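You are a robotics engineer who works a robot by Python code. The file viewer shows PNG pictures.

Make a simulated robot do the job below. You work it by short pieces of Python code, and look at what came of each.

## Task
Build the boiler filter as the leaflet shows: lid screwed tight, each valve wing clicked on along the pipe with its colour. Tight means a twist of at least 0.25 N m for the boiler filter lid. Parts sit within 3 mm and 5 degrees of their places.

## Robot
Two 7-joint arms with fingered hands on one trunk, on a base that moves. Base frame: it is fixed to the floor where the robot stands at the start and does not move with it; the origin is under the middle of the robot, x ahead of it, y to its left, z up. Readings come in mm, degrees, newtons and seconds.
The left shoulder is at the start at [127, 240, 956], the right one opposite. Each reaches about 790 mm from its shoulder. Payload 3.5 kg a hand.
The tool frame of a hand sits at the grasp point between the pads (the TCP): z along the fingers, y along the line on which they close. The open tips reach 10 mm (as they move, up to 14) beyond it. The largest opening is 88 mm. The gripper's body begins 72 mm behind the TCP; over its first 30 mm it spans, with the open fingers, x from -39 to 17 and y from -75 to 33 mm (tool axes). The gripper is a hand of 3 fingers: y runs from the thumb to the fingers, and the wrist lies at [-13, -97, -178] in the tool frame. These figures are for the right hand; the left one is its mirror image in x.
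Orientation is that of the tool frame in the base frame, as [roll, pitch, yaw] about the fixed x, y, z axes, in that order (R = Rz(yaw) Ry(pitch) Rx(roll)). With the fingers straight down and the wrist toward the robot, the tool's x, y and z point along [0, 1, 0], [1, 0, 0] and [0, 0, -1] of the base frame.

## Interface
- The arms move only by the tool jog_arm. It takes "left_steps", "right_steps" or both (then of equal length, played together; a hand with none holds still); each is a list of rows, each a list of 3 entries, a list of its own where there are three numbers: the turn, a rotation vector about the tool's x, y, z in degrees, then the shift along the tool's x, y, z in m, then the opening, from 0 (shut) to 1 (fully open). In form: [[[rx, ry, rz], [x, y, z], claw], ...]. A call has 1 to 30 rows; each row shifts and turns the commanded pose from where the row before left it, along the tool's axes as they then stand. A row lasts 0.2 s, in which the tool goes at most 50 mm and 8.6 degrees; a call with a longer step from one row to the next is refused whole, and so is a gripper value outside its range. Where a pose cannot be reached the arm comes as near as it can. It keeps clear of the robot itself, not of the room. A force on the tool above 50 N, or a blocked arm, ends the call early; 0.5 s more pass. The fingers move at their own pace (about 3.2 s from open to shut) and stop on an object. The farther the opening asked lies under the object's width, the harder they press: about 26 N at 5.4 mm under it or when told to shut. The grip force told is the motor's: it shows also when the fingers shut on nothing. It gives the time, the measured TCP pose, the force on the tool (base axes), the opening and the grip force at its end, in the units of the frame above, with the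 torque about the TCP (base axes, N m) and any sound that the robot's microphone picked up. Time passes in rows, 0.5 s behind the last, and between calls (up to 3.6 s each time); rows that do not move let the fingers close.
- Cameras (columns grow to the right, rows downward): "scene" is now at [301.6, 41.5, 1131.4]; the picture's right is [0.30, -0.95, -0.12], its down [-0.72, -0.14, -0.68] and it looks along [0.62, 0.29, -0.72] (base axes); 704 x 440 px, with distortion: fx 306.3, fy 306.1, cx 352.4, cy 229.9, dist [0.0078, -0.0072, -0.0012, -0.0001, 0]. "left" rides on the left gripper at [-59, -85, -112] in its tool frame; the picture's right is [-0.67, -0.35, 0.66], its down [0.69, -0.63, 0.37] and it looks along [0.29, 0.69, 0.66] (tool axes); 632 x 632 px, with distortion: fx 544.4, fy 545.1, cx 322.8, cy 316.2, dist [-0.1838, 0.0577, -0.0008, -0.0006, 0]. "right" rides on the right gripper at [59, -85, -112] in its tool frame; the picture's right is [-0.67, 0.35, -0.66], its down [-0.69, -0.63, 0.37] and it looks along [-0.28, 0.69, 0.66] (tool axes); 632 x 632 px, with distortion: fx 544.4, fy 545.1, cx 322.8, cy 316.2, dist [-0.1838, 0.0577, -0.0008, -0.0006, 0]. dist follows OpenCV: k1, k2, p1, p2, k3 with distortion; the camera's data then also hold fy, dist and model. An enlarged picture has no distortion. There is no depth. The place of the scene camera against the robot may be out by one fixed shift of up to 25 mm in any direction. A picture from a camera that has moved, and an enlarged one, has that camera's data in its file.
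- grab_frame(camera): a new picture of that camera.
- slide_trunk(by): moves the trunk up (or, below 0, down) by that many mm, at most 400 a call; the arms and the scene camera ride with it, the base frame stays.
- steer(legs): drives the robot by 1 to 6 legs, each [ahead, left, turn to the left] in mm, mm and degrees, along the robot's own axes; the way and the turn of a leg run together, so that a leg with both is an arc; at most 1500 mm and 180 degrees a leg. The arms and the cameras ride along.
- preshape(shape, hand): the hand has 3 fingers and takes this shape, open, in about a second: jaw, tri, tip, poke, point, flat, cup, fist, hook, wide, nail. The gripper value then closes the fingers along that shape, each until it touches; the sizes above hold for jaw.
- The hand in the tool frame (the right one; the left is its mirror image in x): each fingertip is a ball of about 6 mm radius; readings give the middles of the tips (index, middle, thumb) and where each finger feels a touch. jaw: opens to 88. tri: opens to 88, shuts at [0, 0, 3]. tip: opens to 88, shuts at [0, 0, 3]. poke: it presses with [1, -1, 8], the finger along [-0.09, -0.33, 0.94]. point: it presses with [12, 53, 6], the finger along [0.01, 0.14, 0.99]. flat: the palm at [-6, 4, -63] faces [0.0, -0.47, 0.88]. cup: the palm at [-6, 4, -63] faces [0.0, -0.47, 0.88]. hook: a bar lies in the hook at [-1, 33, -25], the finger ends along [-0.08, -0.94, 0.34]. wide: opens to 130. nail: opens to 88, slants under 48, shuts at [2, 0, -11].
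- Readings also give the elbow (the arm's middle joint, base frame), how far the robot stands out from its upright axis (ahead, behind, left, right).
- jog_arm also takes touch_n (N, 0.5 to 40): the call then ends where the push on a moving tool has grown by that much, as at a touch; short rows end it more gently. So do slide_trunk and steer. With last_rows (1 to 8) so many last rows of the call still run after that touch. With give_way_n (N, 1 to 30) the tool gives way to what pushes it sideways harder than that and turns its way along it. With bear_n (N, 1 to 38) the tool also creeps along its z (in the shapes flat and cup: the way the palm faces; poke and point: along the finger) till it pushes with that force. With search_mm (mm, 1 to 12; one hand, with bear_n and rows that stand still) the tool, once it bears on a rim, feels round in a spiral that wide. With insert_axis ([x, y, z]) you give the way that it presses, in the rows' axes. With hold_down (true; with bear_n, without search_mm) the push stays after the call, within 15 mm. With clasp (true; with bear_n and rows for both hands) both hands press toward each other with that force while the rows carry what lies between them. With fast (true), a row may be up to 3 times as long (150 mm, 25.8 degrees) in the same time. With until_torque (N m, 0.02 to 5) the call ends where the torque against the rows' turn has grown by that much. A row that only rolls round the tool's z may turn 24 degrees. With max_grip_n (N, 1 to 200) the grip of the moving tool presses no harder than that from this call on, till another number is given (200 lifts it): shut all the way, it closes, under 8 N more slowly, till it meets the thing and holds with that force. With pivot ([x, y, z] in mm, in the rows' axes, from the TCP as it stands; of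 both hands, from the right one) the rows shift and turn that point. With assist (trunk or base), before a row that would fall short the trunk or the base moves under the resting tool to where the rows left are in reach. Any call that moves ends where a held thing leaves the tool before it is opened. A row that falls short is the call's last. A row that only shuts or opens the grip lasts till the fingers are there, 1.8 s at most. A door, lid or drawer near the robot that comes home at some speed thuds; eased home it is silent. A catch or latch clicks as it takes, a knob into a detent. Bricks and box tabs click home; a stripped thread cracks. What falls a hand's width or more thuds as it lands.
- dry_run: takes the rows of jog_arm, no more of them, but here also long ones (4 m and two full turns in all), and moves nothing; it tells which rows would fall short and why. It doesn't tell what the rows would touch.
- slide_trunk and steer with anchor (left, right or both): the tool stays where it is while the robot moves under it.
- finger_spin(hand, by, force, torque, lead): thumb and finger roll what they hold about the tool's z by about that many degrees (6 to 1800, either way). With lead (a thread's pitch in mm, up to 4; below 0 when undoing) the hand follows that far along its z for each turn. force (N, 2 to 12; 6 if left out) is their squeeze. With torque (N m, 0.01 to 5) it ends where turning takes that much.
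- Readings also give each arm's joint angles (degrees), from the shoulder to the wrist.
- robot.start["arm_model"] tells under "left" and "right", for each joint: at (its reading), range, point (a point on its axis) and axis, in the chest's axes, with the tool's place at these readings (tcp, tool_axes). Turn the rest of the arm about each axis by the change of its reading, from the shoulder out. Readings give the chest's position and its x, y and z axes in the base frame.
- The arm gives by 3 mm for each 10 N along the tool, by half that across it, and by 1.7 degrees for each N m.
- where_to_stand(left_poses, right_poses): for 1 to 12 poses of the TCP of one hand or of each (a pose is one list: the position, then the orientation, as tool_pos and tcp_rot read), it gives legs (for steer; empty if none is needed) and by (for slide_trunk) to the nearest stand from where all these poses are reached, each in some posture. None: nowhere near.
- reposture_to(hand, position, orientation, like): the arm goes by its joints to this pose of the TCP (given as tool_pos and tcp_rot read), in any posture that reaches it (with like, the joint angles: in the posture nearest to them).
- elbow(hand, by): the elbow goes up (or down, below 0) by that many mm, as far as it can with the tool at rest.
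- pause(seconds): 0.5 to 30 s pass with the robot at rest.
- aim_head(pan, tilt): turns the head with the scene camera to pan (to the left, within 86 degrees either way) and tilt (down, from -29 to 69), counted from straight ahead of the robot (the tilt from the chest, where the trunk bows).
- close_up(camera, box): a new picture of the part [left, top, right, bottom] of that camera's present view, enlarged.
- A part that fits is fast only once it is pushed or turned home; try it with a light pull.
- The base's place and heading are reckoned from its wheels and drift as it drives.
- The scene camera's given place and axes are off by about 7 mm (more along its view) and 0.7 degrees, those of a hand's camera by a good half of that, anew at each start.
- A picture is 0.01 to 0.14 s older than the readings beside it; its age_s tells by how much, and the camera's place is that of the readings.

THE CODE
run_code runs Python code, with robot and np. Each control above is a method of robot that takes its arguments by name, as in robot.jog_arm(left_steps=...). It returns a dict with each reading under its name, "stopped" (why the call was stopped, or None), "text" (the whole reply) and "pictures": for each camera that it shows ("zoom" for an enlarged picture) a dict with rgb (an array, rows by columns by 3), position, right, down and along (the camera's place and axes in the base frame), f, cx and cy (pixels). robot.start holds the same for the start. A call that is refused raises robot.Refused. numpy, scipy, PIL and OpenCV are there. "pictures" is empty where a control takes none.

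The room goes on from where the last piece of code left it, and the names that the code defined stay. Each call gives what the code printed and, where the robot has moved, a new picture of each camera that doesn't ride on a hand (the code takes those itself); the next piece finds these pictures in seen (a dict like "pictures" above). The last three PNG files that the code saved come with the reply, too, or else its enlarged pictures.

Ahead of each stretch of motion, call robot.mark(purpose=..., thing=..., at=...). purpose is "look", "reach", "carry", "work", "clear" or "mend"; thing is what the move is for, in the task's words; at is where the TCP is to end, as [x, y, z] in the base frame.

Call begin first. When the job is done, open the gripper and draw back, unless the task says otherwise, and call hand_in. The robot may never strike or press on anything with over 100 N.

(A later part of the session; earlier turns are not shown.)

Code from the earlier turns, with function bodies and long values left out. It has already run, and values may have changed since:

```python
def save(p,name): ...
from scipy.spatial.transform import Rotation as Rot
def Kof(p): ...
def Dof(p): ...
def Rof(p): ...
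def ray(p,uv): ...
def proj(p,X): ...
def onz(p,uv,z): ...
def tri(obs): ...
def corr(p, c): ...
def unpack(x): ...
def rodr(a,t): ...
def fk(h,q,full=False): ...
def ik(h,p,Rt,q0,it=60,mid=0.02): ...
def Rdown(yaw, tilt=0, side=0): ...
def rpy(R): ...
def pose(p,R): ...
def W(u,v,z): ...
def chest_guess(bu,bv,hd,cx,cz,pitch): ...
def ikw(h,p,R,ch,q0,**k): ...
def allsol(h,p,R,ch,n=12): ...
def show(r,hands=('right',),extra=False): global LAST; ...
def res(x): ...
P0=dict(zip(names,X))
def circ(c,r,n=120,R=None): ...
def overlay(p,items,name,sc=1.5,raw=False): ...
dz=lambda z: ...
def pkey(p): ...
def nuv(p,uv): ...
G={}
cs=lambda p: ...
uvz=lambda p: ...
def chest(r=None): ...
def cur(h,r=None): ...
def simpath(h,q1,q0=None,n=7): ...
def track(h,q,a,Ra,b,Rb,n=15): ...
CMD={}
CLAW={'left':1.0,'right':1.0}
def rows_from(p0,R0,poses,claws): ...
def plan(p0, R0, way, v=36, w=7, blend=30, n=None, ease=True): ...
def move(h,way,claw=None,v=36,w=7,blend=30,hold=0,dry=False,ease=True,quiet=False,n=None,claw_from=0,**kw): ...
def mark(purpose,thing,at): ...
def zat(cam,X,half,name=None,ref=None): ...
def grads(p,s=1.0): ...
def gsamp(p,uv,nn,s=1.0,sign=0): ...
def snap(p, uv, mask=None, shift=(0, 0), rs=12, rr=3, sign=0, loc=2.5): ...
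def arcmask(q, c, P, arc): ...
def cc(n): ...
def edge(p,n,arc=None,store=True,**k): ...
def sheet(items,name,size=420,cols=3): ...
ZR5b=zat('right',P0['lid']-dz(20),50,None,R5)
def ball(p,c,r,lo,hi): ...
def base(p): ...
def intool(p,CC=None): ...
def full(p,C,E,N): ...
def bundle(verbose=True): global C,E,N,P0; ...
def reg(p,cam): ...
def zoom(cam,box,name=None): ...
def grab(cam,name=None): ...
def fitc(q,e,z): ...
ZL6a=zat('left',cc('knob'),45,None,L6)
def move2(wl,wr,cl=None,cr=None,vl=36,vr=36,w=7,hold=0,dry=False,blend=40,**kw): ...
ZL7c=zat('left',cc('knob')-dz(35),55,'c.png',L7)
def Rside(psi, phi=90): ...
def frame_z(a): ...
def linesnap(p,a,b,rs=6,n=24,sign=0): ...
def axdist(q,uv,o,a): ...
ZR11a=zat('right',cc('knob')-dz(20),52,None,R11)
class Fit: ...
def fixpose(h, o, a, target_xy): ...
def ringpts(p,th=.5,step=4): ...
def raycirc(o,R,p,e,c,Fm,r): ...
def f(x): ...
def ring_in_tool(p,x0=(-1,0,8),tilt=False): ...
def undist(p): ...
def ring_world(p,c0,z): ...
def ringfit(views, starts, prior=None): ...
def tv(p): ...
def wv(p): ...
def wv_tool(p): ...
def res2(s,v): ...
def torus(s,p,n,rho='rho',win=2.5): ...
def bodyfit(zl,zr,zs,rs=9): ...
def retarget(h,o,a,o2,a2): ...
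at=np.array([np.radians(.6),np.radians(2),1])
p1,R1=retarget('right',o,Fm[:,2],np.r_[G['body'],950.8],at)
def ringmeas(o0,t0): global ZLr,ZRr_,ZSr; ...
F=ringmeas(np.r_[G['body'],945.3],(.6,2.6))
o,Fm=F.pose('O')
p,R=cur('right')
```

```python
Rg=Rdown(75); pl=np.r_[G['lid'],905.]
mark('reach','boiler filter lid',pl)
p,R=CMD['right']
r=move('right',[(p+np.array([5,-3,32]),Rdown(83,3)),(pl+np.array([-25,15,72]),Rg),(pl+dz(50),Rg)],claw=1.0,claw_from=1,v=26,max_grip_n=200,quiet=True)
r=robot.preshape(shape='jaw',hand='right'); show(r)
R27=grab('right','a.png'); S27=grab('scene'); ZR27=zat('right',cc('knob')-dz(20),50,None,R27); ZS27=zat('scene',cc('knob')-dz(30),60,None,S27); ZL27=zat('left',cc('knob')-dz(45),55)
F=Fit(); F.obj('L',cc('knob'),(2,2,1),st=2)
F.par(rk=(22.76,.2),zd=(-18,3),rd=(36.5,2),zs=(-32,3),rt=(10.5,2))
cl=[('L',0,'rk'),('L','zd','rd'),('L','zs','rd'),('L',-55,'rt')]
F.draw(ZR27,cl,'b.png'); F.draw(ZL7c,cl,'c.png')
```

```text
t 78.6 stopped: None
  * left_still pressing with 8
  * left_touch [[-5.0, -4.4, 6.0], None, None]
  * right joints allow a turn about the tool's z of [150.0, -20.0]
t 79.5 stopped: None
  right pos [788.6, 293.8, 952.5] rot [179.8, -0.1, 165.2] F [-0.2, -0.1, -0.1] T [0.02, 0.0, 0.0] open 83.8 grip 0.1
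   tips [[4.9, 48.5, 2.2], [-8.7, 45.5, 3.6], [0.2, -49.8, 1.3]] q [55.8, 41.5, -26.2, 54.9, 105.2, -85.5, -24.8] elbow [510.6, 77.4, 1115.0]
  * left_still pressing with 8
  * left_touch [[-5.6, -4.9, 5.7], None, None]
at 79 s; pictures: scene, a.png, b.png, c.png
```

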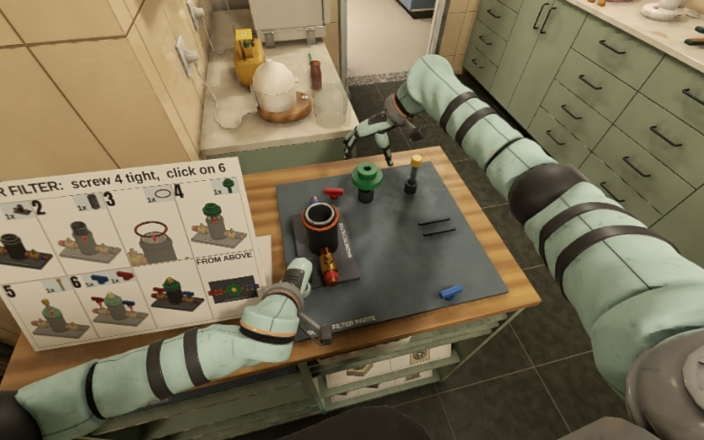

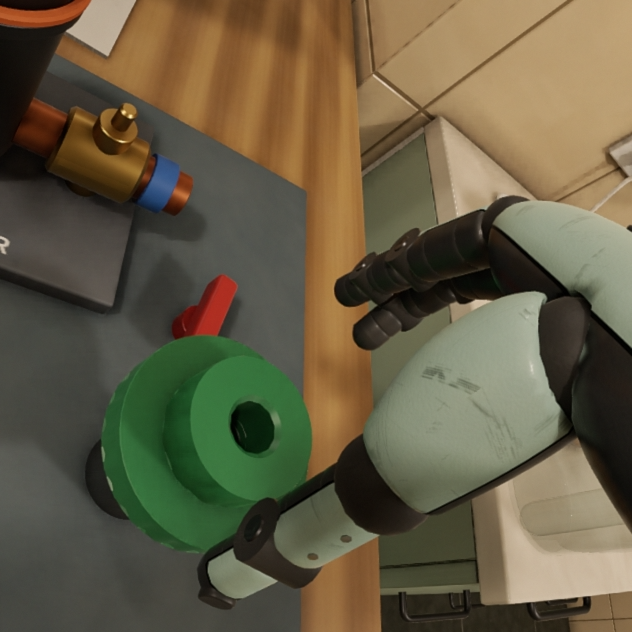

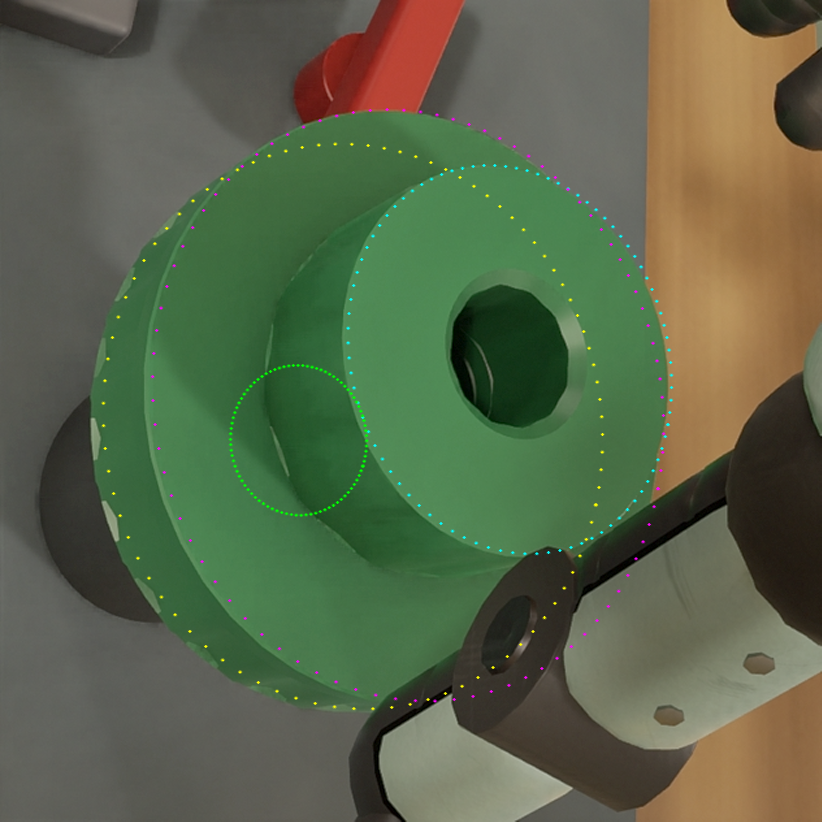

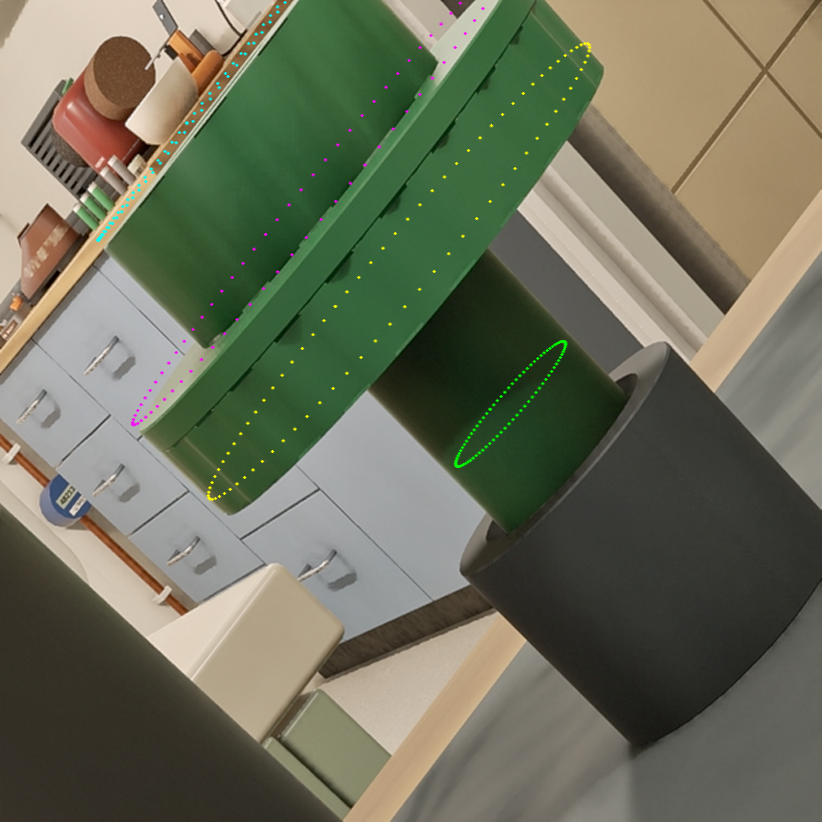

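```python
ZR27b=zat('right',P0['stemB']-dz(10),30,None,R27)
for p in (ZR27,ZS27,ZR5b,ZR11a,ZL6a): F.circle(p,'L',0,'rk',None,rs=10,rr=3)
F.solve(False)
F.line(ZL7c,'L',-2,-15,'rk',sides=(-1,),rs=10);F.line(ZL7c,'L',-24,-31,'rd',rs=10);F.line(ZL7c,'L',-42,-62,'rt',rs=12)
F.cp(ZL7c,'L',0,'rk',[(84,188),(150,103),(222,10)])
F.solve(False)
F.circle(ZL7c,'L','zs','rd',(-70,70),rs=7,rr=1,shift=(5,4));F.circle(ZR27,'L','zs','rd',(-60,60),rs=9,rr=2);F.circle(ZR27,'L','zd','rd',(-130,-85),rs=4,rr=1)
F.circle(ZR11a,'L','zs','rd',(-60,60),rs=9,rr=2);F.circle(ZS27,'L','zs','rd',(-75,75),rs=5,rr=2);F.circle(ZS27,'L','zd','rd',[(-125,-90),(90,125)],rs=3,rr=2)
F.solve(); F.view('a.png')
def tool_from_cam(F,p):
    # tool pose implied by the fitted camera place
    c,Rc=F.cam(p); q=intool(p); R=Rc@Rof(q).T; return c-R@q['position'],R
t,R=tool_from_cam(F,ZR27); print(t,cur('right')[0],CMD['right'][0])
```

```text
L.x=787.94(0.64), L.y=293.68(0.46), L.z=927.38(0.51), L.tx=0.07(0.12), L.ty=0.04(0.07), rk=22.76(0.05), zd=-17.90(0.19), rd=36.33(0.08), zs=-33.98(0.10), rt=11.62(0.07), r_0=0.70(0.56), r_1=0.52(0.48), r_2=-0.34(0.47), l_0=-0.79(0.71), l_1=-0.23(0.49), l_2=1.28(0.51), s_0=-0.32(0.74), s_1=-0.51(0.47), s_2=-0.38(0.72), r_0=-0.02(0.58), r_1=-0.11(0.66), r_2=-0.02(0.56), r_0=0.48(0.54), r_1=0.63(0.49), r_2=-0.16(0.47), l_0=-0.04(0.73), l_1=-0.17(0.57), l_2=0.02(0.59)
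rms []
[789.62 293.91 952.34] [788.6 293.8 952.5] [788.01 293.82 955.  ]
at 79 s; pictures: a.png
```

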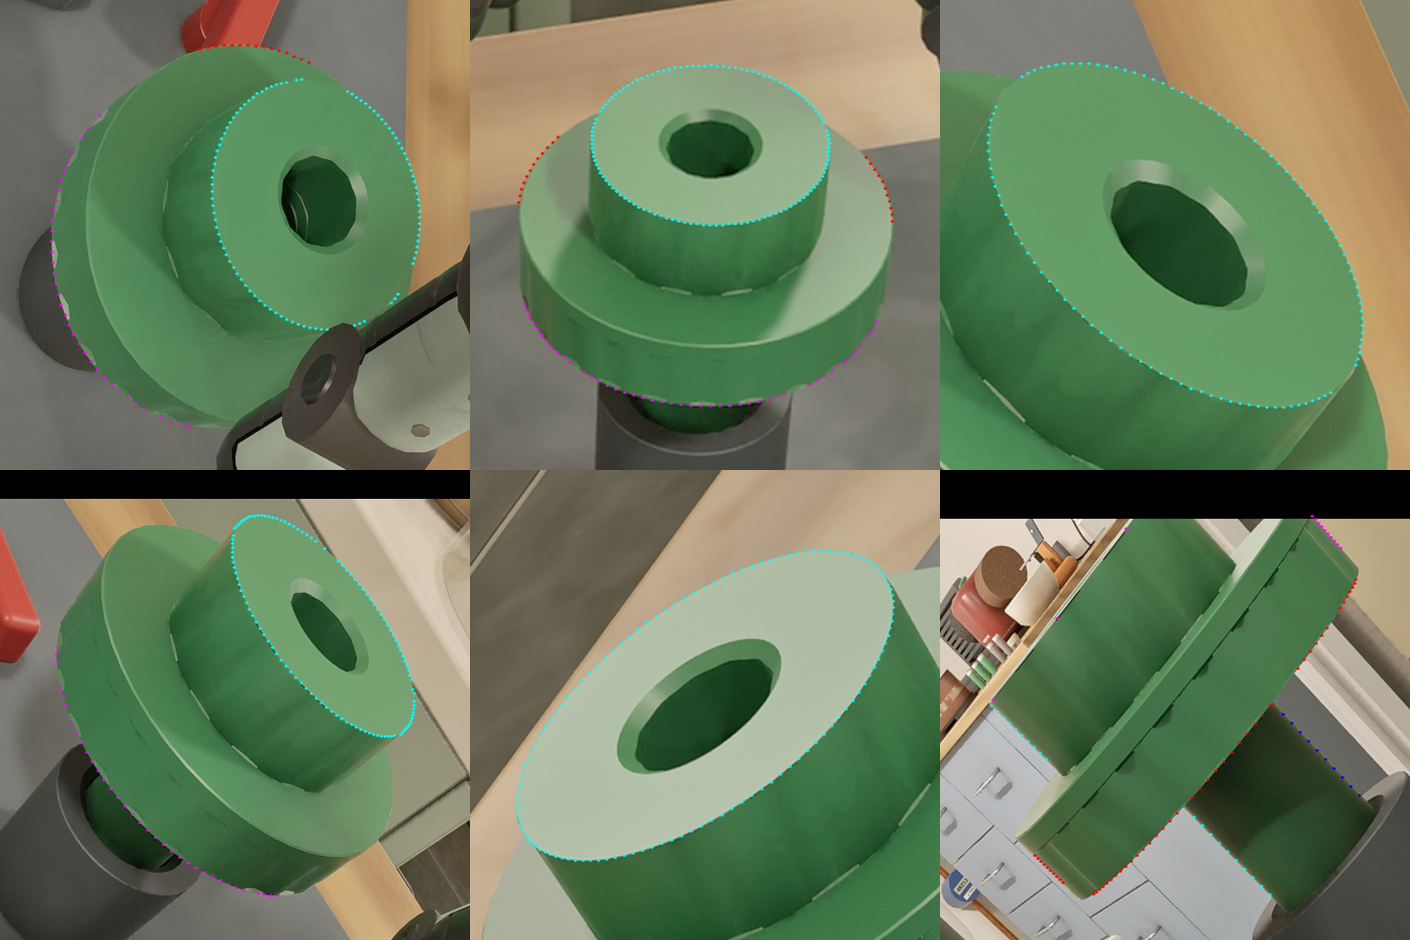

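```python
LIDP=dict(rk=(22.76,.05),zd=(-17.9,.2),rd=(36.33,.08),zs=(-33.98,.1),rt=(11.62,.08))
CMD['right']=(np.array([789.3,293.9,952.4]),cur('right')[1])
pl=np.array([787.94,293.68,905.2])-Rg@np.array([-1.2,-.5,0])
r=move('right',[(pl+dz(22),Rg),(pl,Rg)],claw=1.0,v=18,blend=8,quiet=True)
r=move('right',[(pl,Rg)],claw=0,hold=1,max_grip_n=26)
R28=grab('right','a.png')
mark('carry','boiler filter lid',np.r_[G['body'],952])
r=move('right',[(pl+dz(48),Rg)],v=14)
R29=grab('right','b.png'); ZS29=zat('scene',pl+dz(30),75,'c.png')
Ri=Rdown(148); pb=np.r_[G['body'],968.]-Ri@np.array([-1.2,-.5,0])
way=[(pl+np.array([-25,12,138]),Rdown(84)),(pb+dz(78),Rdown(128)),(pb,Ri)]
move('right',way,v=24,dry=True,blend=25)
```

```text
t 81.1 stopped: None
  * left_still pressing with 8
  * left_touch [[-5.0, -5.7, 5.7], None, None]
  * right joints allow a turn about the tool's z of [150.0, -20.0]
t 83.3 stopped: None
  right pos [787.6, 292.8, 906.3] rot [-179.6, 0.0, 164.7] F [0.6, -0.2, 1.5] T [-0.02, -0.01, -0.02] open 70.4 grip 26.1
   tips [[5.7, 36.5, 4.4], [-8.5, 36.2, 3.5], [-0.6, -41.7, 3.1]] q [53.6, 38.2, -26.2, 50.2, 101.9, -80.7, -30.7] elbow [506.8, 89.7, 1098.4]
  * left_mean force [0.5, -0.36, 8.21]
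  * left_still pressing with 8
  * left_touch [[-6.3, -6.5, 4.0], None, None]
  * right_mean force [-0.08, -0.13, 0.8]
  * right_touch [[6.0, 33.3, 4.9], [-7.7, 32.9, 3.4], [-0.7, -38.2, 1.9]]
  * right joints allow a turn about the tool's z of [150.0, -20.0]
t 85.0 stopped: None
  right pos [787.2, 293.7, 954.2] rot [-179.6, 0.0, 164.7] F [0.3, 0.1, -0.5] T [0.06, -0.01, -0.02] open 70.4 grip 26.1
   tips [[4.9, 35.9, 3.8], [-10.6, 36.1, 4.6], [0.3, -42.0, 3.4]] q [55.4, 41.7, -26.1, 56.2, 104.5, -85.7, -23.3] elbow [510.5, 82.4, 1114.1]
  * left_still pressing with 8
  * left_touch [[-4.7, -0.6, 6.3], None, None]
  * right_touch [[4.9, 33.0, 3.9], [-9.1, 32.6, 3.6], [0.1, -38.0, 1.1]]
  * right joints allow a turn about the tool's z of [160.0, -20.0]
16 every row is in reach
right fingertips at the last pose, as now bent (base frame): [[604.0, 409.0, 964.0], [612.0, 422.0, 964.0], [673.0, 372.0, 964.0]]
at 85 s; pictures: scene, a.png, b.png, c.png
```

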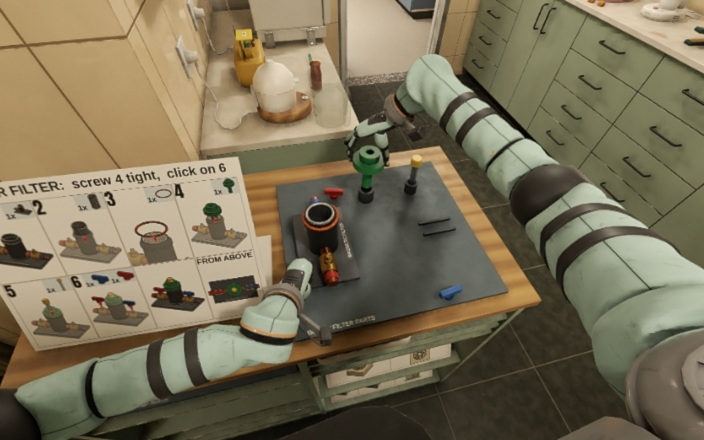

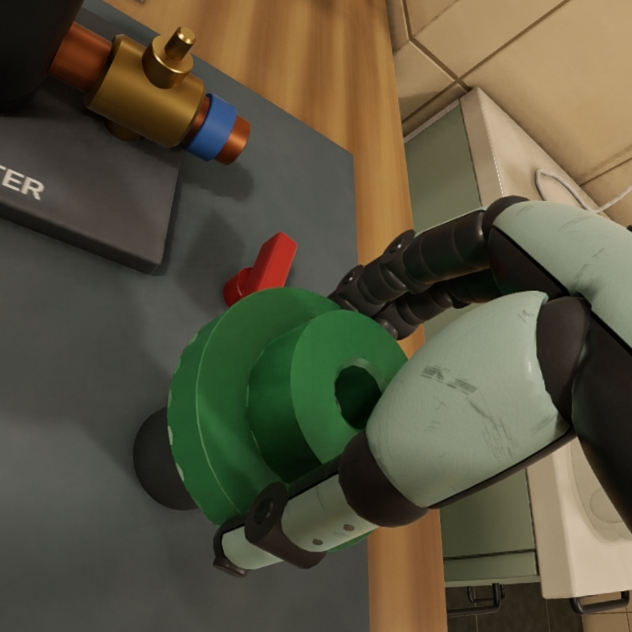

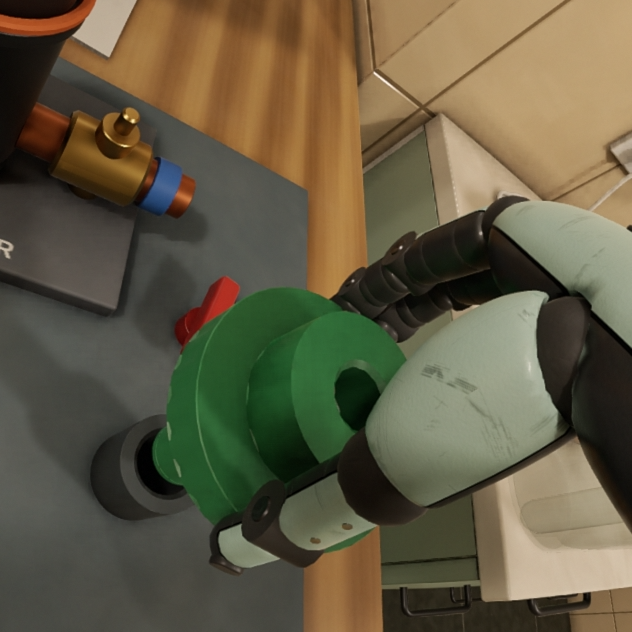

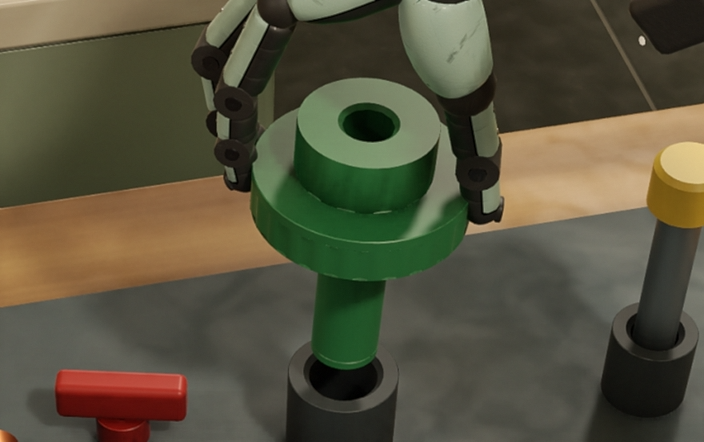

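```python
ZR29=zoom('right',[150,275,440,565])
def lidobs(F,zr,zs,rs=10):
    F.circle(zr,'L',0,'rk',(-165,45),rs=rs,rr=3)
    if zs is not None: F.circle(zs,'L',0,'rk',None,rs=rs,rr=2)
    F.solve(False)
    F.circle(zr,'L','zs','rd',(-60,45),rs=5,rr=1);F.circle(zr,'L','zd','rd',(-130,-85),rs=3,rr=1)
    if zs is not None: F.circle(zs,'L','zs','rd',(-70,70),rs=4,rr=1)
p,R=cur('right'); F=Fit(); F.par(**LIDP); F.obj('L',p+R@[-1.2,-2.6,-21.5])
lidobs(F,ZR29,ZS29); F.line(ZS29,'L',-70,-92,'rt',rs=5); F.solve(); F.view('a.png')
o,Fm=F.pose('L'); t,Rt=tool_from_cam(F,ZR29); lo=Rt.T@(o-t); la=Rt.T@Fm[:,2]; print(lo,np.degrees(la))
Ri=Rdown(148); Ri=Rot.from_rotvec(np.cross(Ri@la,[0,0,1.])).as_matrix()@Ri
pb=np.r_[G['body'],988.]-Ri@lo; print(pb)
if np.abs(la[:2]).max()<.06 and np.abs(lo-[-1.2,-2.6,-21.5]).max()<3:
    way=[(pl+np.array([-25,12,138]),Rdown(84)),(pb+dz(80),Rdown(128)),(pb,Ri)]
    r=move('right',way,v=24,blend=25,hold=1)
    S30=grab('scene'); ZR30=zoom('right',[95,250,440,595],'a.png'); ZL30=zoom('left',[0,0,280,280],'b.png'); ZS30=zat('scene',cc('bin')+dz(5),65,'c.png',S30)
```

```text
rk=22.76(0.05), zd=-18.05(0.16), rd=36.32(0.07), zs=-33.99(0.09), rt=11.65(0.05), L.x=786.55(0.83), L.y=290.63(0.89), L.z=975.51(0.85), L.tx=0.25(0.20), L.ty=-1.95(0.07), r_0=0.23(0.80), r_1=0.70(0.90), r_2=0.42(0.82), s_0=-0.10(0.81), s_1=-0.62(0.89), s_2=-0.39(0.83)
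rms [('sc', 'rd', 0.16)]
[ -0.36  -3.64 -21.56] [ -0.76  -2.21 -57.25]
[635.46 396.05 966.31]
t 88.9 stopped: None
  right pos [636.3, 397.3, 967.9] rot [-177.8, 0.4, -122.0] F [0.0, -0.7, -0.8] T [0.01, 0.0, -0.02] open 70.4 grip 26.3
   tips [[4.9, 35.9, 3.8], [-10.6, 36.1, 4.6], [0.3, -42.0, 3.4]] q [62.8, 30.4, -37.5, 63.8, 136.6, -127.6, -44.4] elbow [518.7, 149.3, 1116.3]
  * left_still pressing with 8
  * left_touch [[-3.5, 5.0, 9.6], None, None]
  * right_touch [[5.0, 32.9, 3.7], [-8.8, 32.8, 4.6], [0.0, -38.0, 1.1]]
  * right joints allow a turn about the tool's z of [190.0, -170.0]
at 89 s; pictures: scene, a.png, b.png, c.png
```

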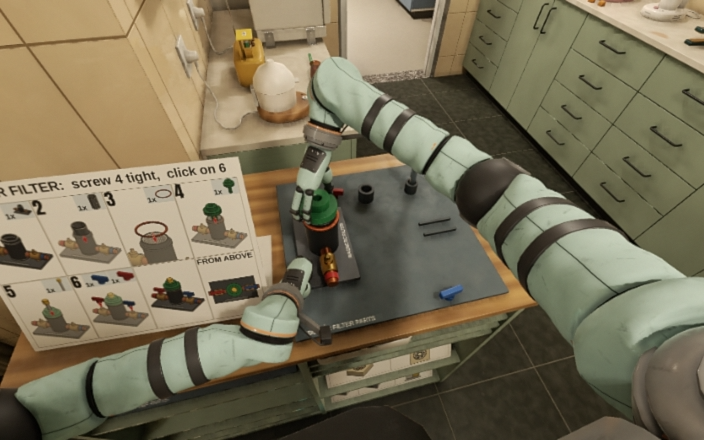

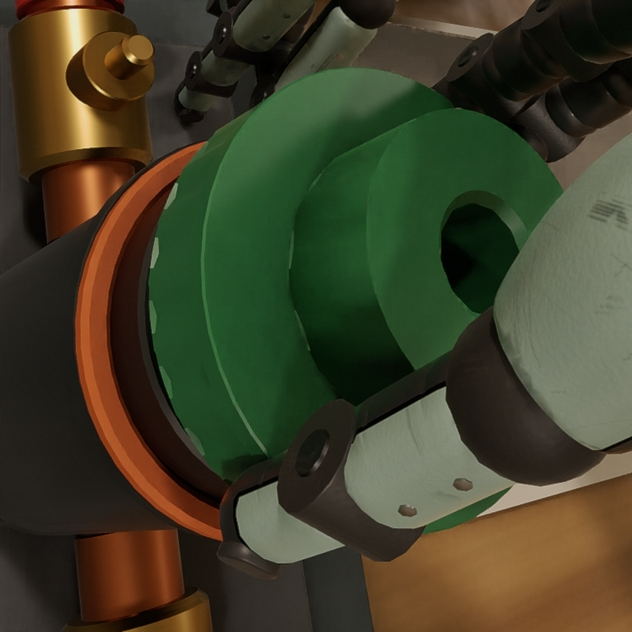

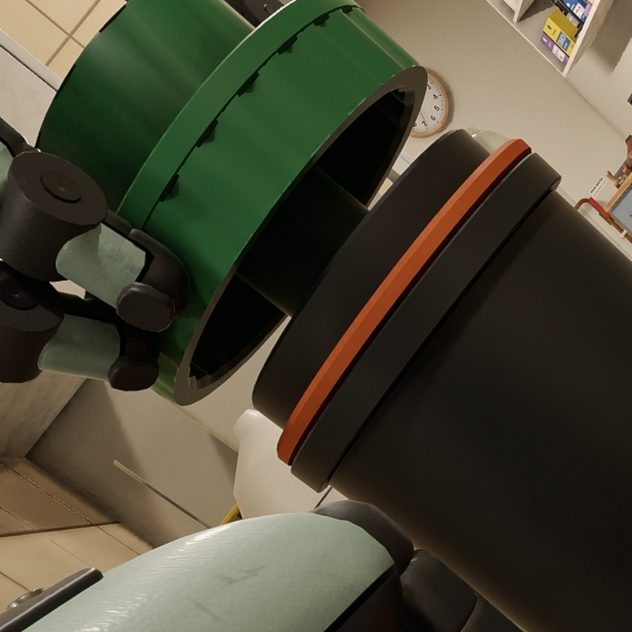

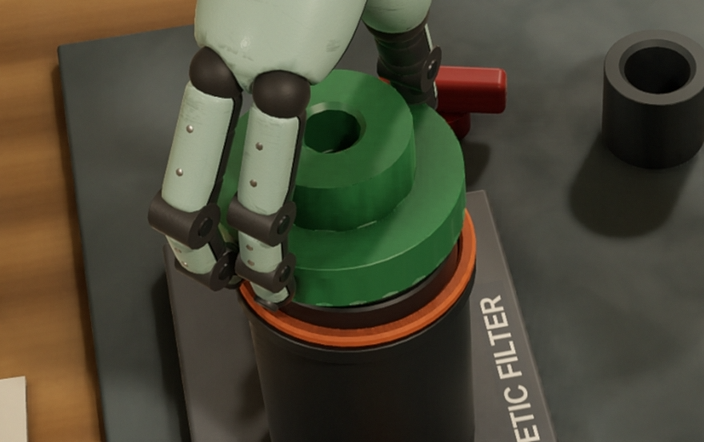

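```python
def newfit():
    F=Fit(); F.obj('B',cc('bin'),(0,0,0),st=0)
    F.par(rn=(30.88,.06),nt=(.05,.25),rsh=(36.46,.06),rbo=(33.93,.06),sh=(-11.8,.25),sh1=(-11.4,.25),rs1=(36.14,.1)); F.par(**LIDP); return F
F=newfit(); p,R=cur('right'); F.obj('L',p+R@lo)
p=ZL30
F.seg(p,'B','rn',(256,411),(277,428));F.seg(p,'B','rn',(469,135),(487,151));F.seg(p,'B','rsh',(294,477),(311,490));F.seg(p,'B','rsh',(540,157),(557,174));F.seg(p,'B','rbo',(565,198),(625,256))
F.seg(p,'L','rd',(365,12),(415,60));F.seg(p,'L','rt',(320,168),(360,205));F.seg(p,'L','rt',(245,281),(285,311))
F.cp(p,'L','zs','rd',[(176,385),(220,285),(280,200),(350,115),(410,68)])
F.cp(p,'B','nt','rn',[(253,395),(280,330),(380,195),(445,135)])
F.circle(ZR30,'L',0,'rk',(-165,45),rs=10,rr=3)
F.seg(ZR30,'B','rbo',(5,270),(40,250));F.seg(ZR30,'B','rbo',(10,531),(70,535)); F.line(ZS30,'B',-40,-75,'rbo',rs=5)
F.solve()
F.ob=[o for o in F.ob if len(o[5])>6]
F.circle(ZL30,'L','zs','rd',(-70,70),rs=3,rr=1);F.circle(ZL30,'B','nt','rn',[(-75,-25),(25,75)],rs=3,rr=1)
F.circle(ZR30,'L','zs','rd',(-60,45),rs=4,rr=1);F.circle(ZR30,'L','zd','rd',[(-130,-85),(100,125)],rs=3,rr=1);F.circle(ZR30,'B','sh1','rs1',(-55,30),rs=4,rr=1,sign=-1)
F.circle(ZS30,'L',0,'rk',(-10,170),rs=5,rr=1);F.circle(ZS30,'L','zd','rd',(0,125),rs=4,rr=1);F.circle(ZS30,'B','sh1','rs1',(-50,60),rs=4,rr=1,sign=1)
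F.solve(); F.view('a.png'); o,Fm=F.pose('L'); print('skirt offset',o+Fm[:,2]*F.v['zs']-cc('bin'))
```

```text
rn=30.90(0.05), nt=0.05(0.24), rsh=36.45(0.05), rbo=33.94(0.05), sh=-11.80(0.25), sh1=-11.40(0.25), rs1=36.14(0.10), rk=22.77(0.05), zd=-17.90(0.20), rd=36.18(0.11), zs=-33.99(0.10), rt=11.87(0.07), L.x=637.79(0.17), L.y=397.38(0.11), L.z=987.84(0.42), L.tx=0.43(0.36), L.ty=0.74(0.15), l_0=-0.38(0.32), l_1=-1.85(0.04), l_2=0.80(0.35), r_0=0.15(0.13), r_1=1.31(0.22), r_2=-0.54(0.44), s_0=-0.15(0.68), s_1=-0.69(0.11), s_2=0.00(1.00)
rms [('lc', 'rn', 0.41), ('rs', 'rbo', 0.33)]
rn=30.92(0.05), nt=0.11(0.21), rsh=36.46(0.05), rbo=33.93(0.04), sh=-11.80(0.25), sh1=-11.43(0.21), rs1=36.17(0.09), rk=22.73(0.05), zd=-18.18(0.12), rd=36.35(0.05), zs=-33.94(0.10), rt=11.87(0.07), L.x=637.47(0.12), L.y=397.24(0.08), L.z=988.47(0.23), L.tx=-0.15(0.15), L.ty=0.41(0.11), l_0=-0.55(0.32), l_1=-1.86(0.04), l_2=0.99(0.22), r_0=-0.24(0.10), r_1=1.56(0.13), r_2=-0.37(0.31), s_0=-0.00(0.55), s_1=-0.56(0.08), s_2=-1.41(0.70)
rms [('ls', 'rd', 0.25), ('rs', 'rbo', 0.49), ('rc', 'rs1', 0.33), ('sc', 'rd', 0.16)]
skirt offset [-0.32  2.36  9.74]
at 89 s; pictures: a.png
```

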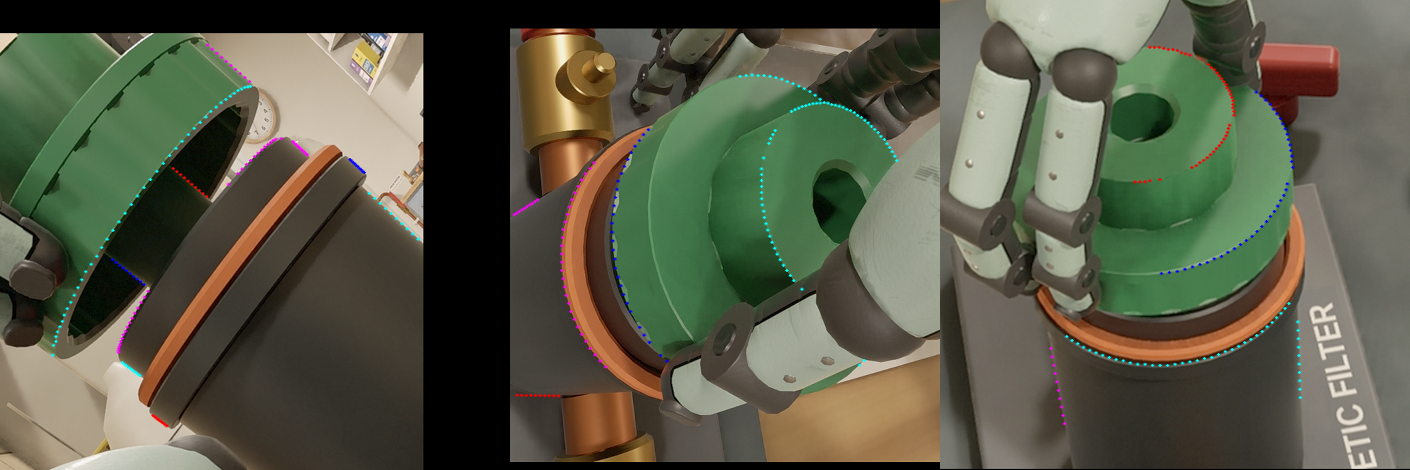

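```python
sk=o+Fm[:,2]*F.v['zs']
p1,R1=retarget('right',sk,Fm[:,2],np.r_[G['body'],sk[2]],[0,0,1])
r=move('right',[(p1-dz(5),R1),(p1-dz(17),R1)],v=2.5,blend=1,touch_n=4)
def lidlook(z0,view=True):
    global ZRl,ZLl,ZSl
    ZRl=zoom('right',[95,250,440,595],'a.png'); ZLl=zoom('left',[0,0,280,280],'b.png'); ZSl=zat('scene',cc('bin')+dz(5),65,'c.png')
lidlook(975)
```

```text
t 91.0 stopped: stopped in row 8 (right hand): the force on the tool changed by as much as was asked; the commanded pose now lies on the row's line, as far along as the tool got
  right pos [634.9, 394.5, 956.0] rot [-177.9, 0.7, -121.9] F [0.2, 0.2, -0.6] T [0.04, 0.01, 0.04] open 70.8 grip 26.1
   tips [[4.9, 35.9, 3.8], [-10.6, 36.1, 4.6], [-0.8, -41.8, 3.4]] q [61.3, 30.2, -36.9, 63.6, 135.0, -126.7, -46.3] elbow [514.8, 146.8, 1108.8]
  * left_still pressing with 8
  * left_touch [[-3.8, 2.0, 7.7], None, None]
  * right_touch [[4.4, 33.1, 3.3], [-9.2, 32.6, 4.3], [-1.5, -38.3, 2.1]]
  * right joints allow a turn about the tool's z of [200.0, -170.0]
  * stopped in row 8 (right hand) the force on the tool changed by as much as was asked; the commanded pose now lies on the row's line, as far along as the tool got
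at 91 s; pictures: scene, a.png, b.png, c.png
```

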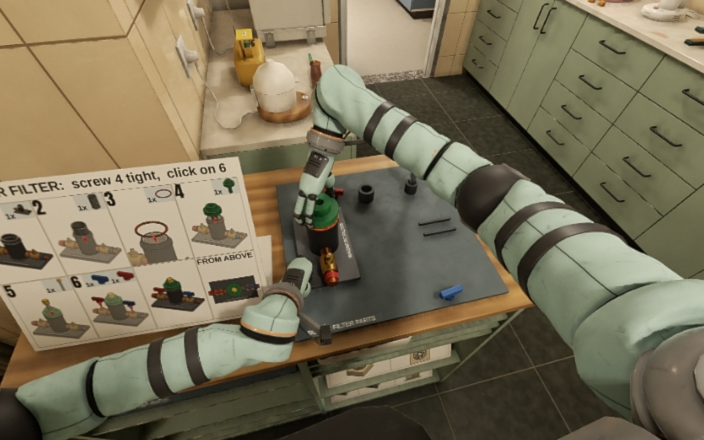

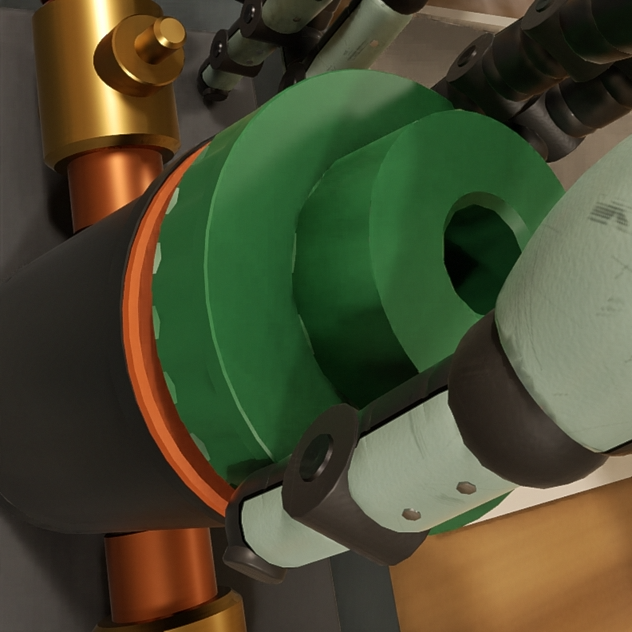

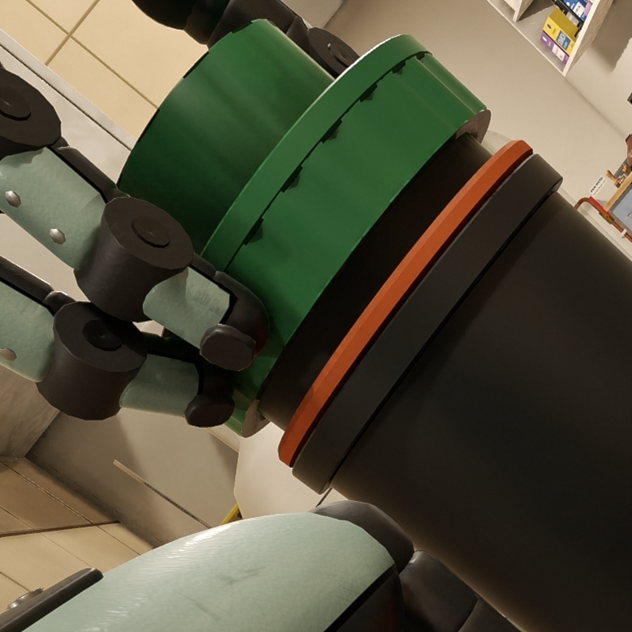

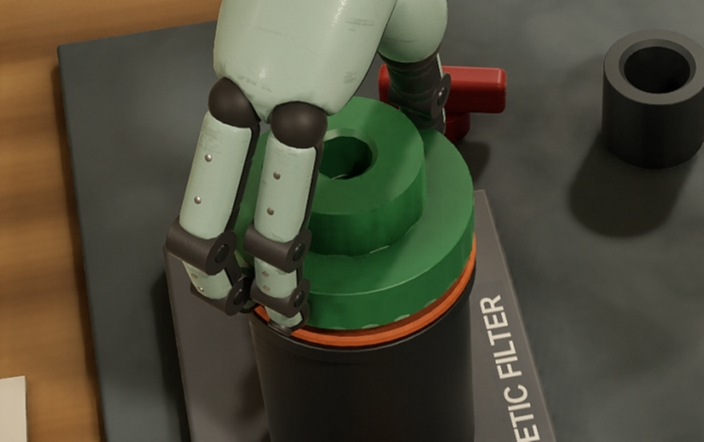

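```python
def lidmeas(z0,larc=[(-25,75)],sarc=(-10,170),lsides=(1,),name='a.png',right=True):
    F=newfit(); F.obj('L',np.r_[G['body'],z0],(1.5,1.5,3),st=1.5)
    F.line(ZLl,'B',-13,-17,'rsh',rs=12);F.line(ZLl,'B',-22,-36,'rbo',sides=(1,),rs=12)
    F.line(ZSl,'B',-40,-75,'rbo',rs=5)
    if right: F.circle(ZRl,'L',0,'rk',(-165,45),rs=12,rr=3)
    F.solve(False)
    F.circle(ZLl,'B','sh','rsh',(-70,70),rs=5,rr=1,sign=-1)
    F.circle(ZLl,'L','zs','rd',larc,rs=9,rr=1); F.line(ZLl,'L',-24,-32,'rd',sides=lsides,rs=5); F.line(ZLl,'L',-2,-12,'rk',sides=lsides,rs=5)
    if sarc: F.circle(ZSl,'L',0,'rk',sarc,rs=6,rr=1)
    F.circle(ZSl,'B','sh1','rs1',(-50,60),rs=4,rr=1,sign=1)
    F.solve(False)
    if right:
        F.circle(ZRl,'L','zs','rd',(-60,45),rs=4,rr=1);F.circle(ZRl,'L','zd','rd',[(-130,-85),(100,125)],rs=4,rr=1); F.line(ZRl,'B',-30,-50,'rbo',sides=(-1,),rs=4)
    F.solve(); F.view(name); o,Fm=F.pose('L'); print('skirt offset',o+Fm[:,2]*F.v['zs']-cc('bin'))
    return F
F=lidmeas(977)
o,Fm=F.pose('L'); t,Rt=tool_from_cam(F,ZRl); lo=Rt.T@(o-t); la=Rt.T@Fm[:,2]; print(t,lo,np.degrees(la),np.degrees(Rt.T@[0,0,1]))
```

```text
rn=30.88(0.06), nt=0.05(0.25), rsh=36.46(0.05), rbo=33.94(0.05), sh=-11.71(0.23), sh1=-11.44(0.22), rs1=36.18(0.10), rk=22.76(0.05), zd=-17.98(0.16), rd=36.34(0.07), zs=-34.01(0.10), rt=11.62(0.08), L.x=637.76(0.16), L.y=394.72(0.09), L.z=977.11(0.26), L.tx=-0.22(0.18), L.ty=0.01(0.15), l_0=-0.33(0.38), l_1=-1.91(0.05), l_2=0.88(0.23), s_0=-0.16(0.59), s_1=-0.72(0.09), s_2=-1.41(0.75), r_0=0.03(0.18), r_1=1.44(0.18), r_2=-0.83(0.35)
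rms []
skirt offset [ 0.01  0.08 -1.7 ]
[635.14 395.73 955.32] [ -0.81  -3.56 -21.66] [ -0.65  -1.91 -57.26] [ -0.75  -2.1  -57.25]
at 91 s; pictures: a.png
```

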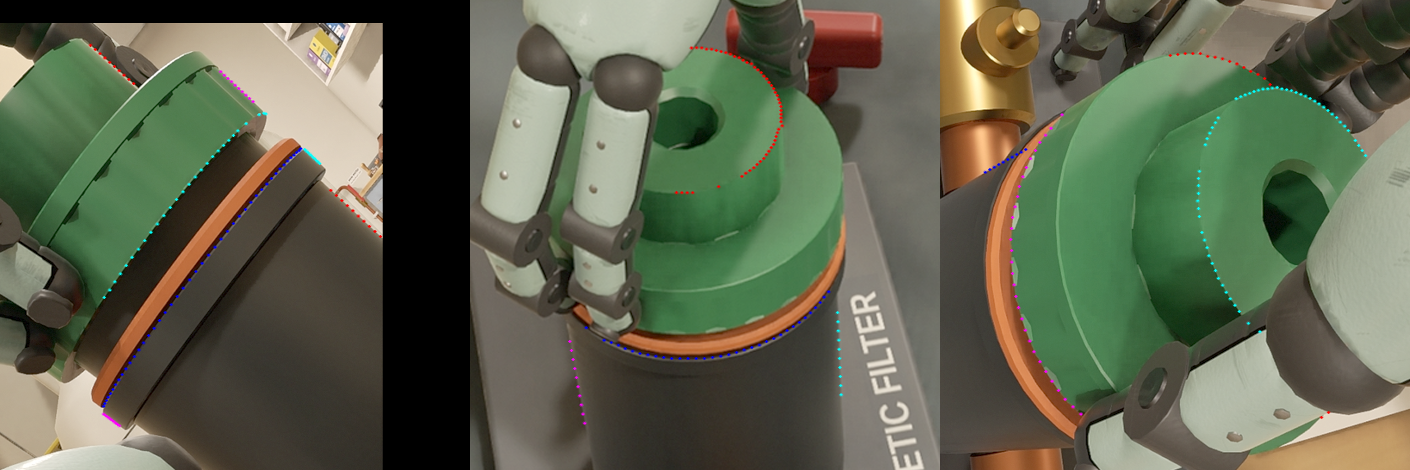

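```python
def turn_rows(lo,la,total,claw,step=8.0,ease=True,dzs=0):
    n=1
    while True:
        k=np.arange(n); wt=np.minimum(1,np.minimum((k+1)/2.,(n-k)/2.)) if ease else np.ones(n)
        if wt.sum()*step>=abs(total): break
        n+=1
    rows=[]
    for a in wt/wt.sum()*total:
        rv=-np.array(la)/np.linalg.norm(la)*a; Q=Rot.from_rotvec(rv,degrees=True).as_matrix()
        rows.append([[float(x) for x in rv],[float(x) for x in (lo-Q@lo+dz(dzs*a/total))/1000],float(claw)])
    return rows
def run_rows(h,rows,**kw):
    r=robot.jog_arm(**{h+'_steps':rows},**kw); show(r,(h,)); CLAW[h]=rows[-1][2]; CMD[h]=cur(h); return r
la=Rt.T@np.array([0,0,1.]); lo=Rt.T@(np.r_[G['body'],t[2]]-t)
rows=turn_rows(lo,la,160,0); print(len(rows),robot.dry_run(right_steps=rows)['text'])
mark('work','boiler filter lid (screw it on)',np.r_[G['body'],953])
r=run_rows('right',rows,bear_n=4,until_torque=0.4)
print(r['left_force'],r['left_tool_pos'])
lidlook(975)
```

```text
21 every row is in reach
right fingertips at the last pose, as now bent (base frame): [[678.0, 390.0, 950.0], [674.0, 375.0, 950.0], [600.0, 400.0, 954.0]]
t 95.7 stopped: None
  right pos [641.9, 393.9, 954.6] rot [-177.9, 0.5, 77.9] F [2.1, 2.8, 2.7] T [-0.01, -0.01, 0.03] open 70.8 grip 25.5
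   tips [[4.9, 35.9, 3.8], [-10.6, 36.1, 4.6], [-0.2, -42.6, 2.7]] q [45.9, 22.9, -35.3, 101.5, 66.6, -143.4, 129.7] elbow [465.8, 148.0, 1030.6]
  * left_still pressing with 8
  * left_touch [[-2.8, 1.8, 7.7], None, None]
  * right_touch [[4.9, 32.9, 2.7], [-9.4, 31.9, 3.9], [-0.1, -37.4, 1.2]]
  * right joints allow a turn about the tool's z of [10.0, -200.0]
[-1.2, -0.3, 7.6] [548.7, 420.6, 845.3]
at 96 s; pictures: scene, a.png, b.png, c.png
```

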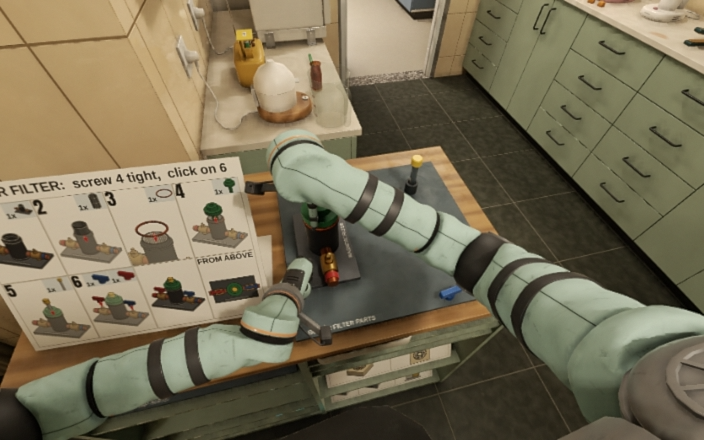

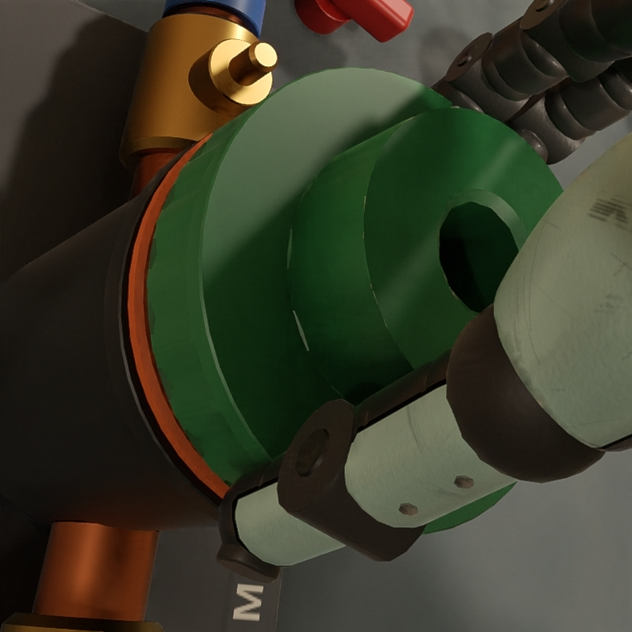

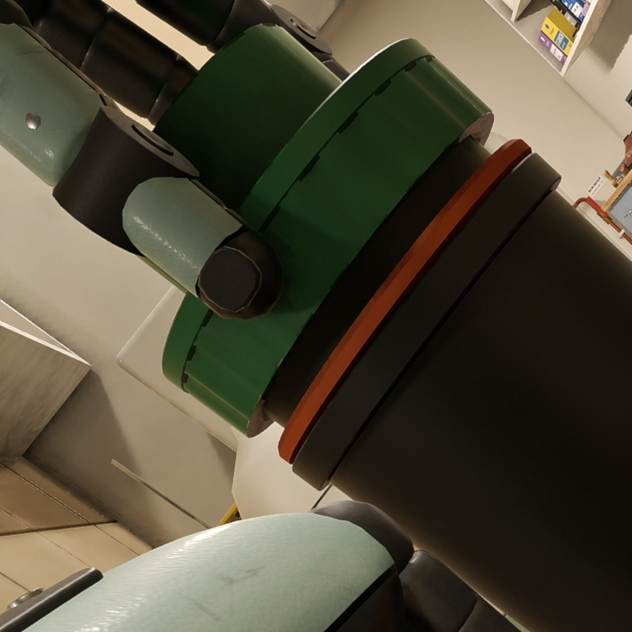

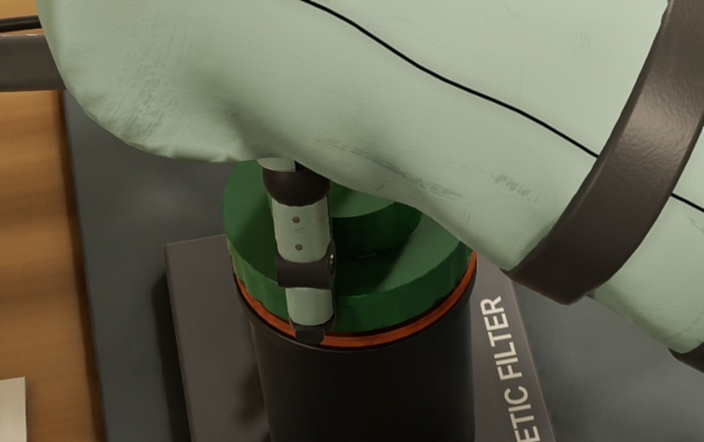

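```python
F=lidmeas(976,larc=[(-75,75)],sarc=None)
o,Fm=F.pose('L'); t,Rt=tool_from_cam(F,ZRl); print(t,Rt.T@(o-t),np.degrees(Rt.T@Fm[:,2]),np.degrees(Rt.T@[0,0,1]))
```

```text
rn=30.88(0.06), nt=0.05(0.25), rsh=36.44(0.06), rbo=33.90(0.05), sh=-11.81(0.24), sh1=-11.40(0.25), rs1=36.16(0.10), rk=22.78(0.05), zd=-17.92(0.15), rd=36.29(0.07), zs=-33.99(0.10), rt=11.62(0.08), L.x=637.95(0.33), L.y=394.44(0.11), L.z=975.98(0.29), L.tx=0.14(0.19), L.ty=-0.08(0.10), l_0=-1.26(0.40), l_1=-1.10(0.05), l_2=1.06(0.25), s_0=-0.82(0.59), s_1=-0.39(0.09), s_2=-0.01(0.77), r_0=-0.21(0.38), r_1=-0.34(0.18), r_2=-0.66(0.37)
rms [('ss', 'rbo', 0.28)]
skirt offset [-0.01 -0.14 -2.82]
[641.01 393.53 953.92] [  0.09  -3.98 -21.93] [ -0.47  -1.93 -57.26] [ -0.42  -2.08 -57.26]
at 96 s; pictures: a.png
```

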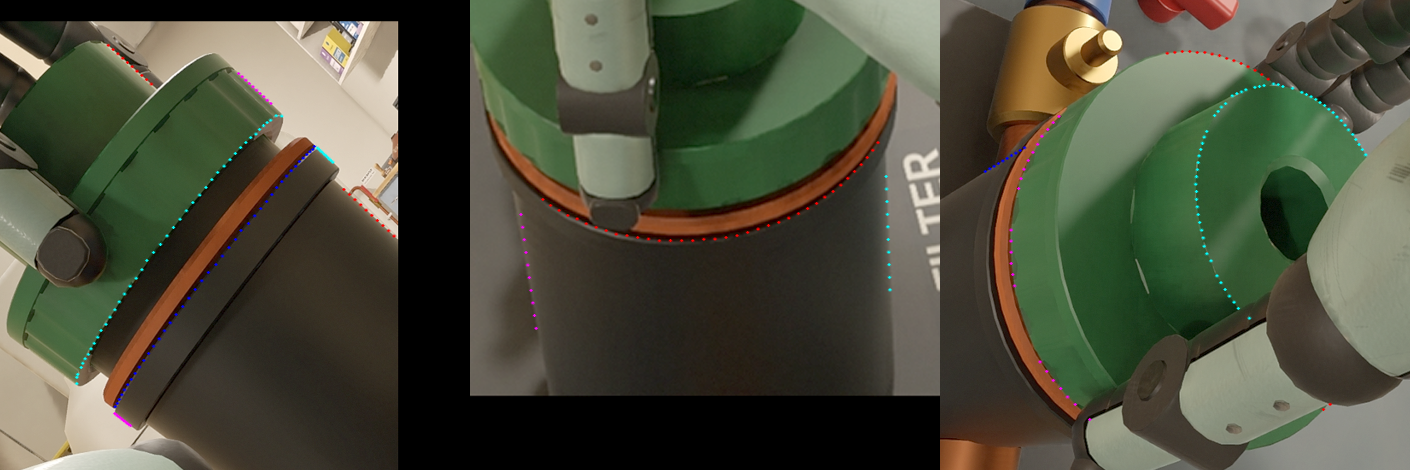

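```python
la=Rt.T@np.array([0,0,1.]); lo=Rt.T@(np.r_[G['body'],t[2]]-t); print(lo)
lo=np.array([-.2,-2.9,0])
Z=[0.,0.,0.]
back=[[Z,Z,1.0]]+turn_rows(lo,la,-180,1.0,8.5)+[[Z,Z,0.0]]
d=robot.dry_run(right_steps=back)['text']; print(len(back),d)
if 'every row is in reach' in d:
    r=run_rows('right',back); print(r['left_force'],r['left_tool_pos'])
    if r['stopped'] is None:
        r=run_rows('right',turn_rows(lo,la,178,0,8.5),bear_n=4,until_torque=0.4); print(r['left_force'],r['left_tool_pos'])
    lidlook(975)
```

```text
[ 0.42 -3.28  0.12]
25 every row is in reach
right fingertips at the last pose, as now bent (base frame): [[600.0, 395.0, 948.0], [603.0, 409.0, 948.0], [677.0, 383.0, 951.0]]
t 104.0 stopped: None
  right pos [634.7, 392.0, 953.8] rot [-178.1, 0.1, -102.1] F [1.2, 0.0, 1.4] T [0.0, 0.11, -0.06] open 71.2 grip 26.5
   tips [[5.1, 38.5, 4.7], [-9.1, 35.8, 2.6], [-0.4, -42.0, 2.2]] q [68.6, 27.6, -46.4, 53.4, 146.2, -137.9, -58.7] elbow [522.1, 181.2, 1135.1]
  * left_still pressing with 8
  * left_touch [[-3.1, 5.2, 7.6], None, None]
  * right_touch [[4.7, 31.5, -3.7], [-8.5, 33.5, 2.6], [0.0, -38.6, 1.7]]
  * right joints allow a turn about the tool's z of [220.0, -150.0]
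[-1.8, 0.2, 7.7] [548.4, 420.5, 845.0]
t 108.9 stopped: None
  right pos [641.7, 392.8, 953.6] rot [-178.2, 0.5, 79.9] F [1.6, 3.4, 3.7] T [0.01, -0.13, -0.03] open 71.0 grip 26.2
   tips [[3.6, 39.2, 5.4], [-9.1, 35.8, 2.6], [0.7, -42.0, 3.1]] q [51.3, 30.8, -44.8, 102.6, 71.7, -135.6, 132.7] elbow [491.0, 123.9, 1061.0]
  * left_still pressing with 8
  * left_touch [[-2.9, 4.1, 7.7], None, None]
  * right_touch [[5.2, 32.5, -3.9], [-8.0, 33.3, 2.7], [0.4, -38.2, 2.1]]
  * right joints allow a turn about the tool's z of [20.0, -200.0]
[-2.7, -0.8, 8.1] [548.6, 420.5, 845.0]
at 109 s; pictures: scene, a.png, b.png, c.png
```

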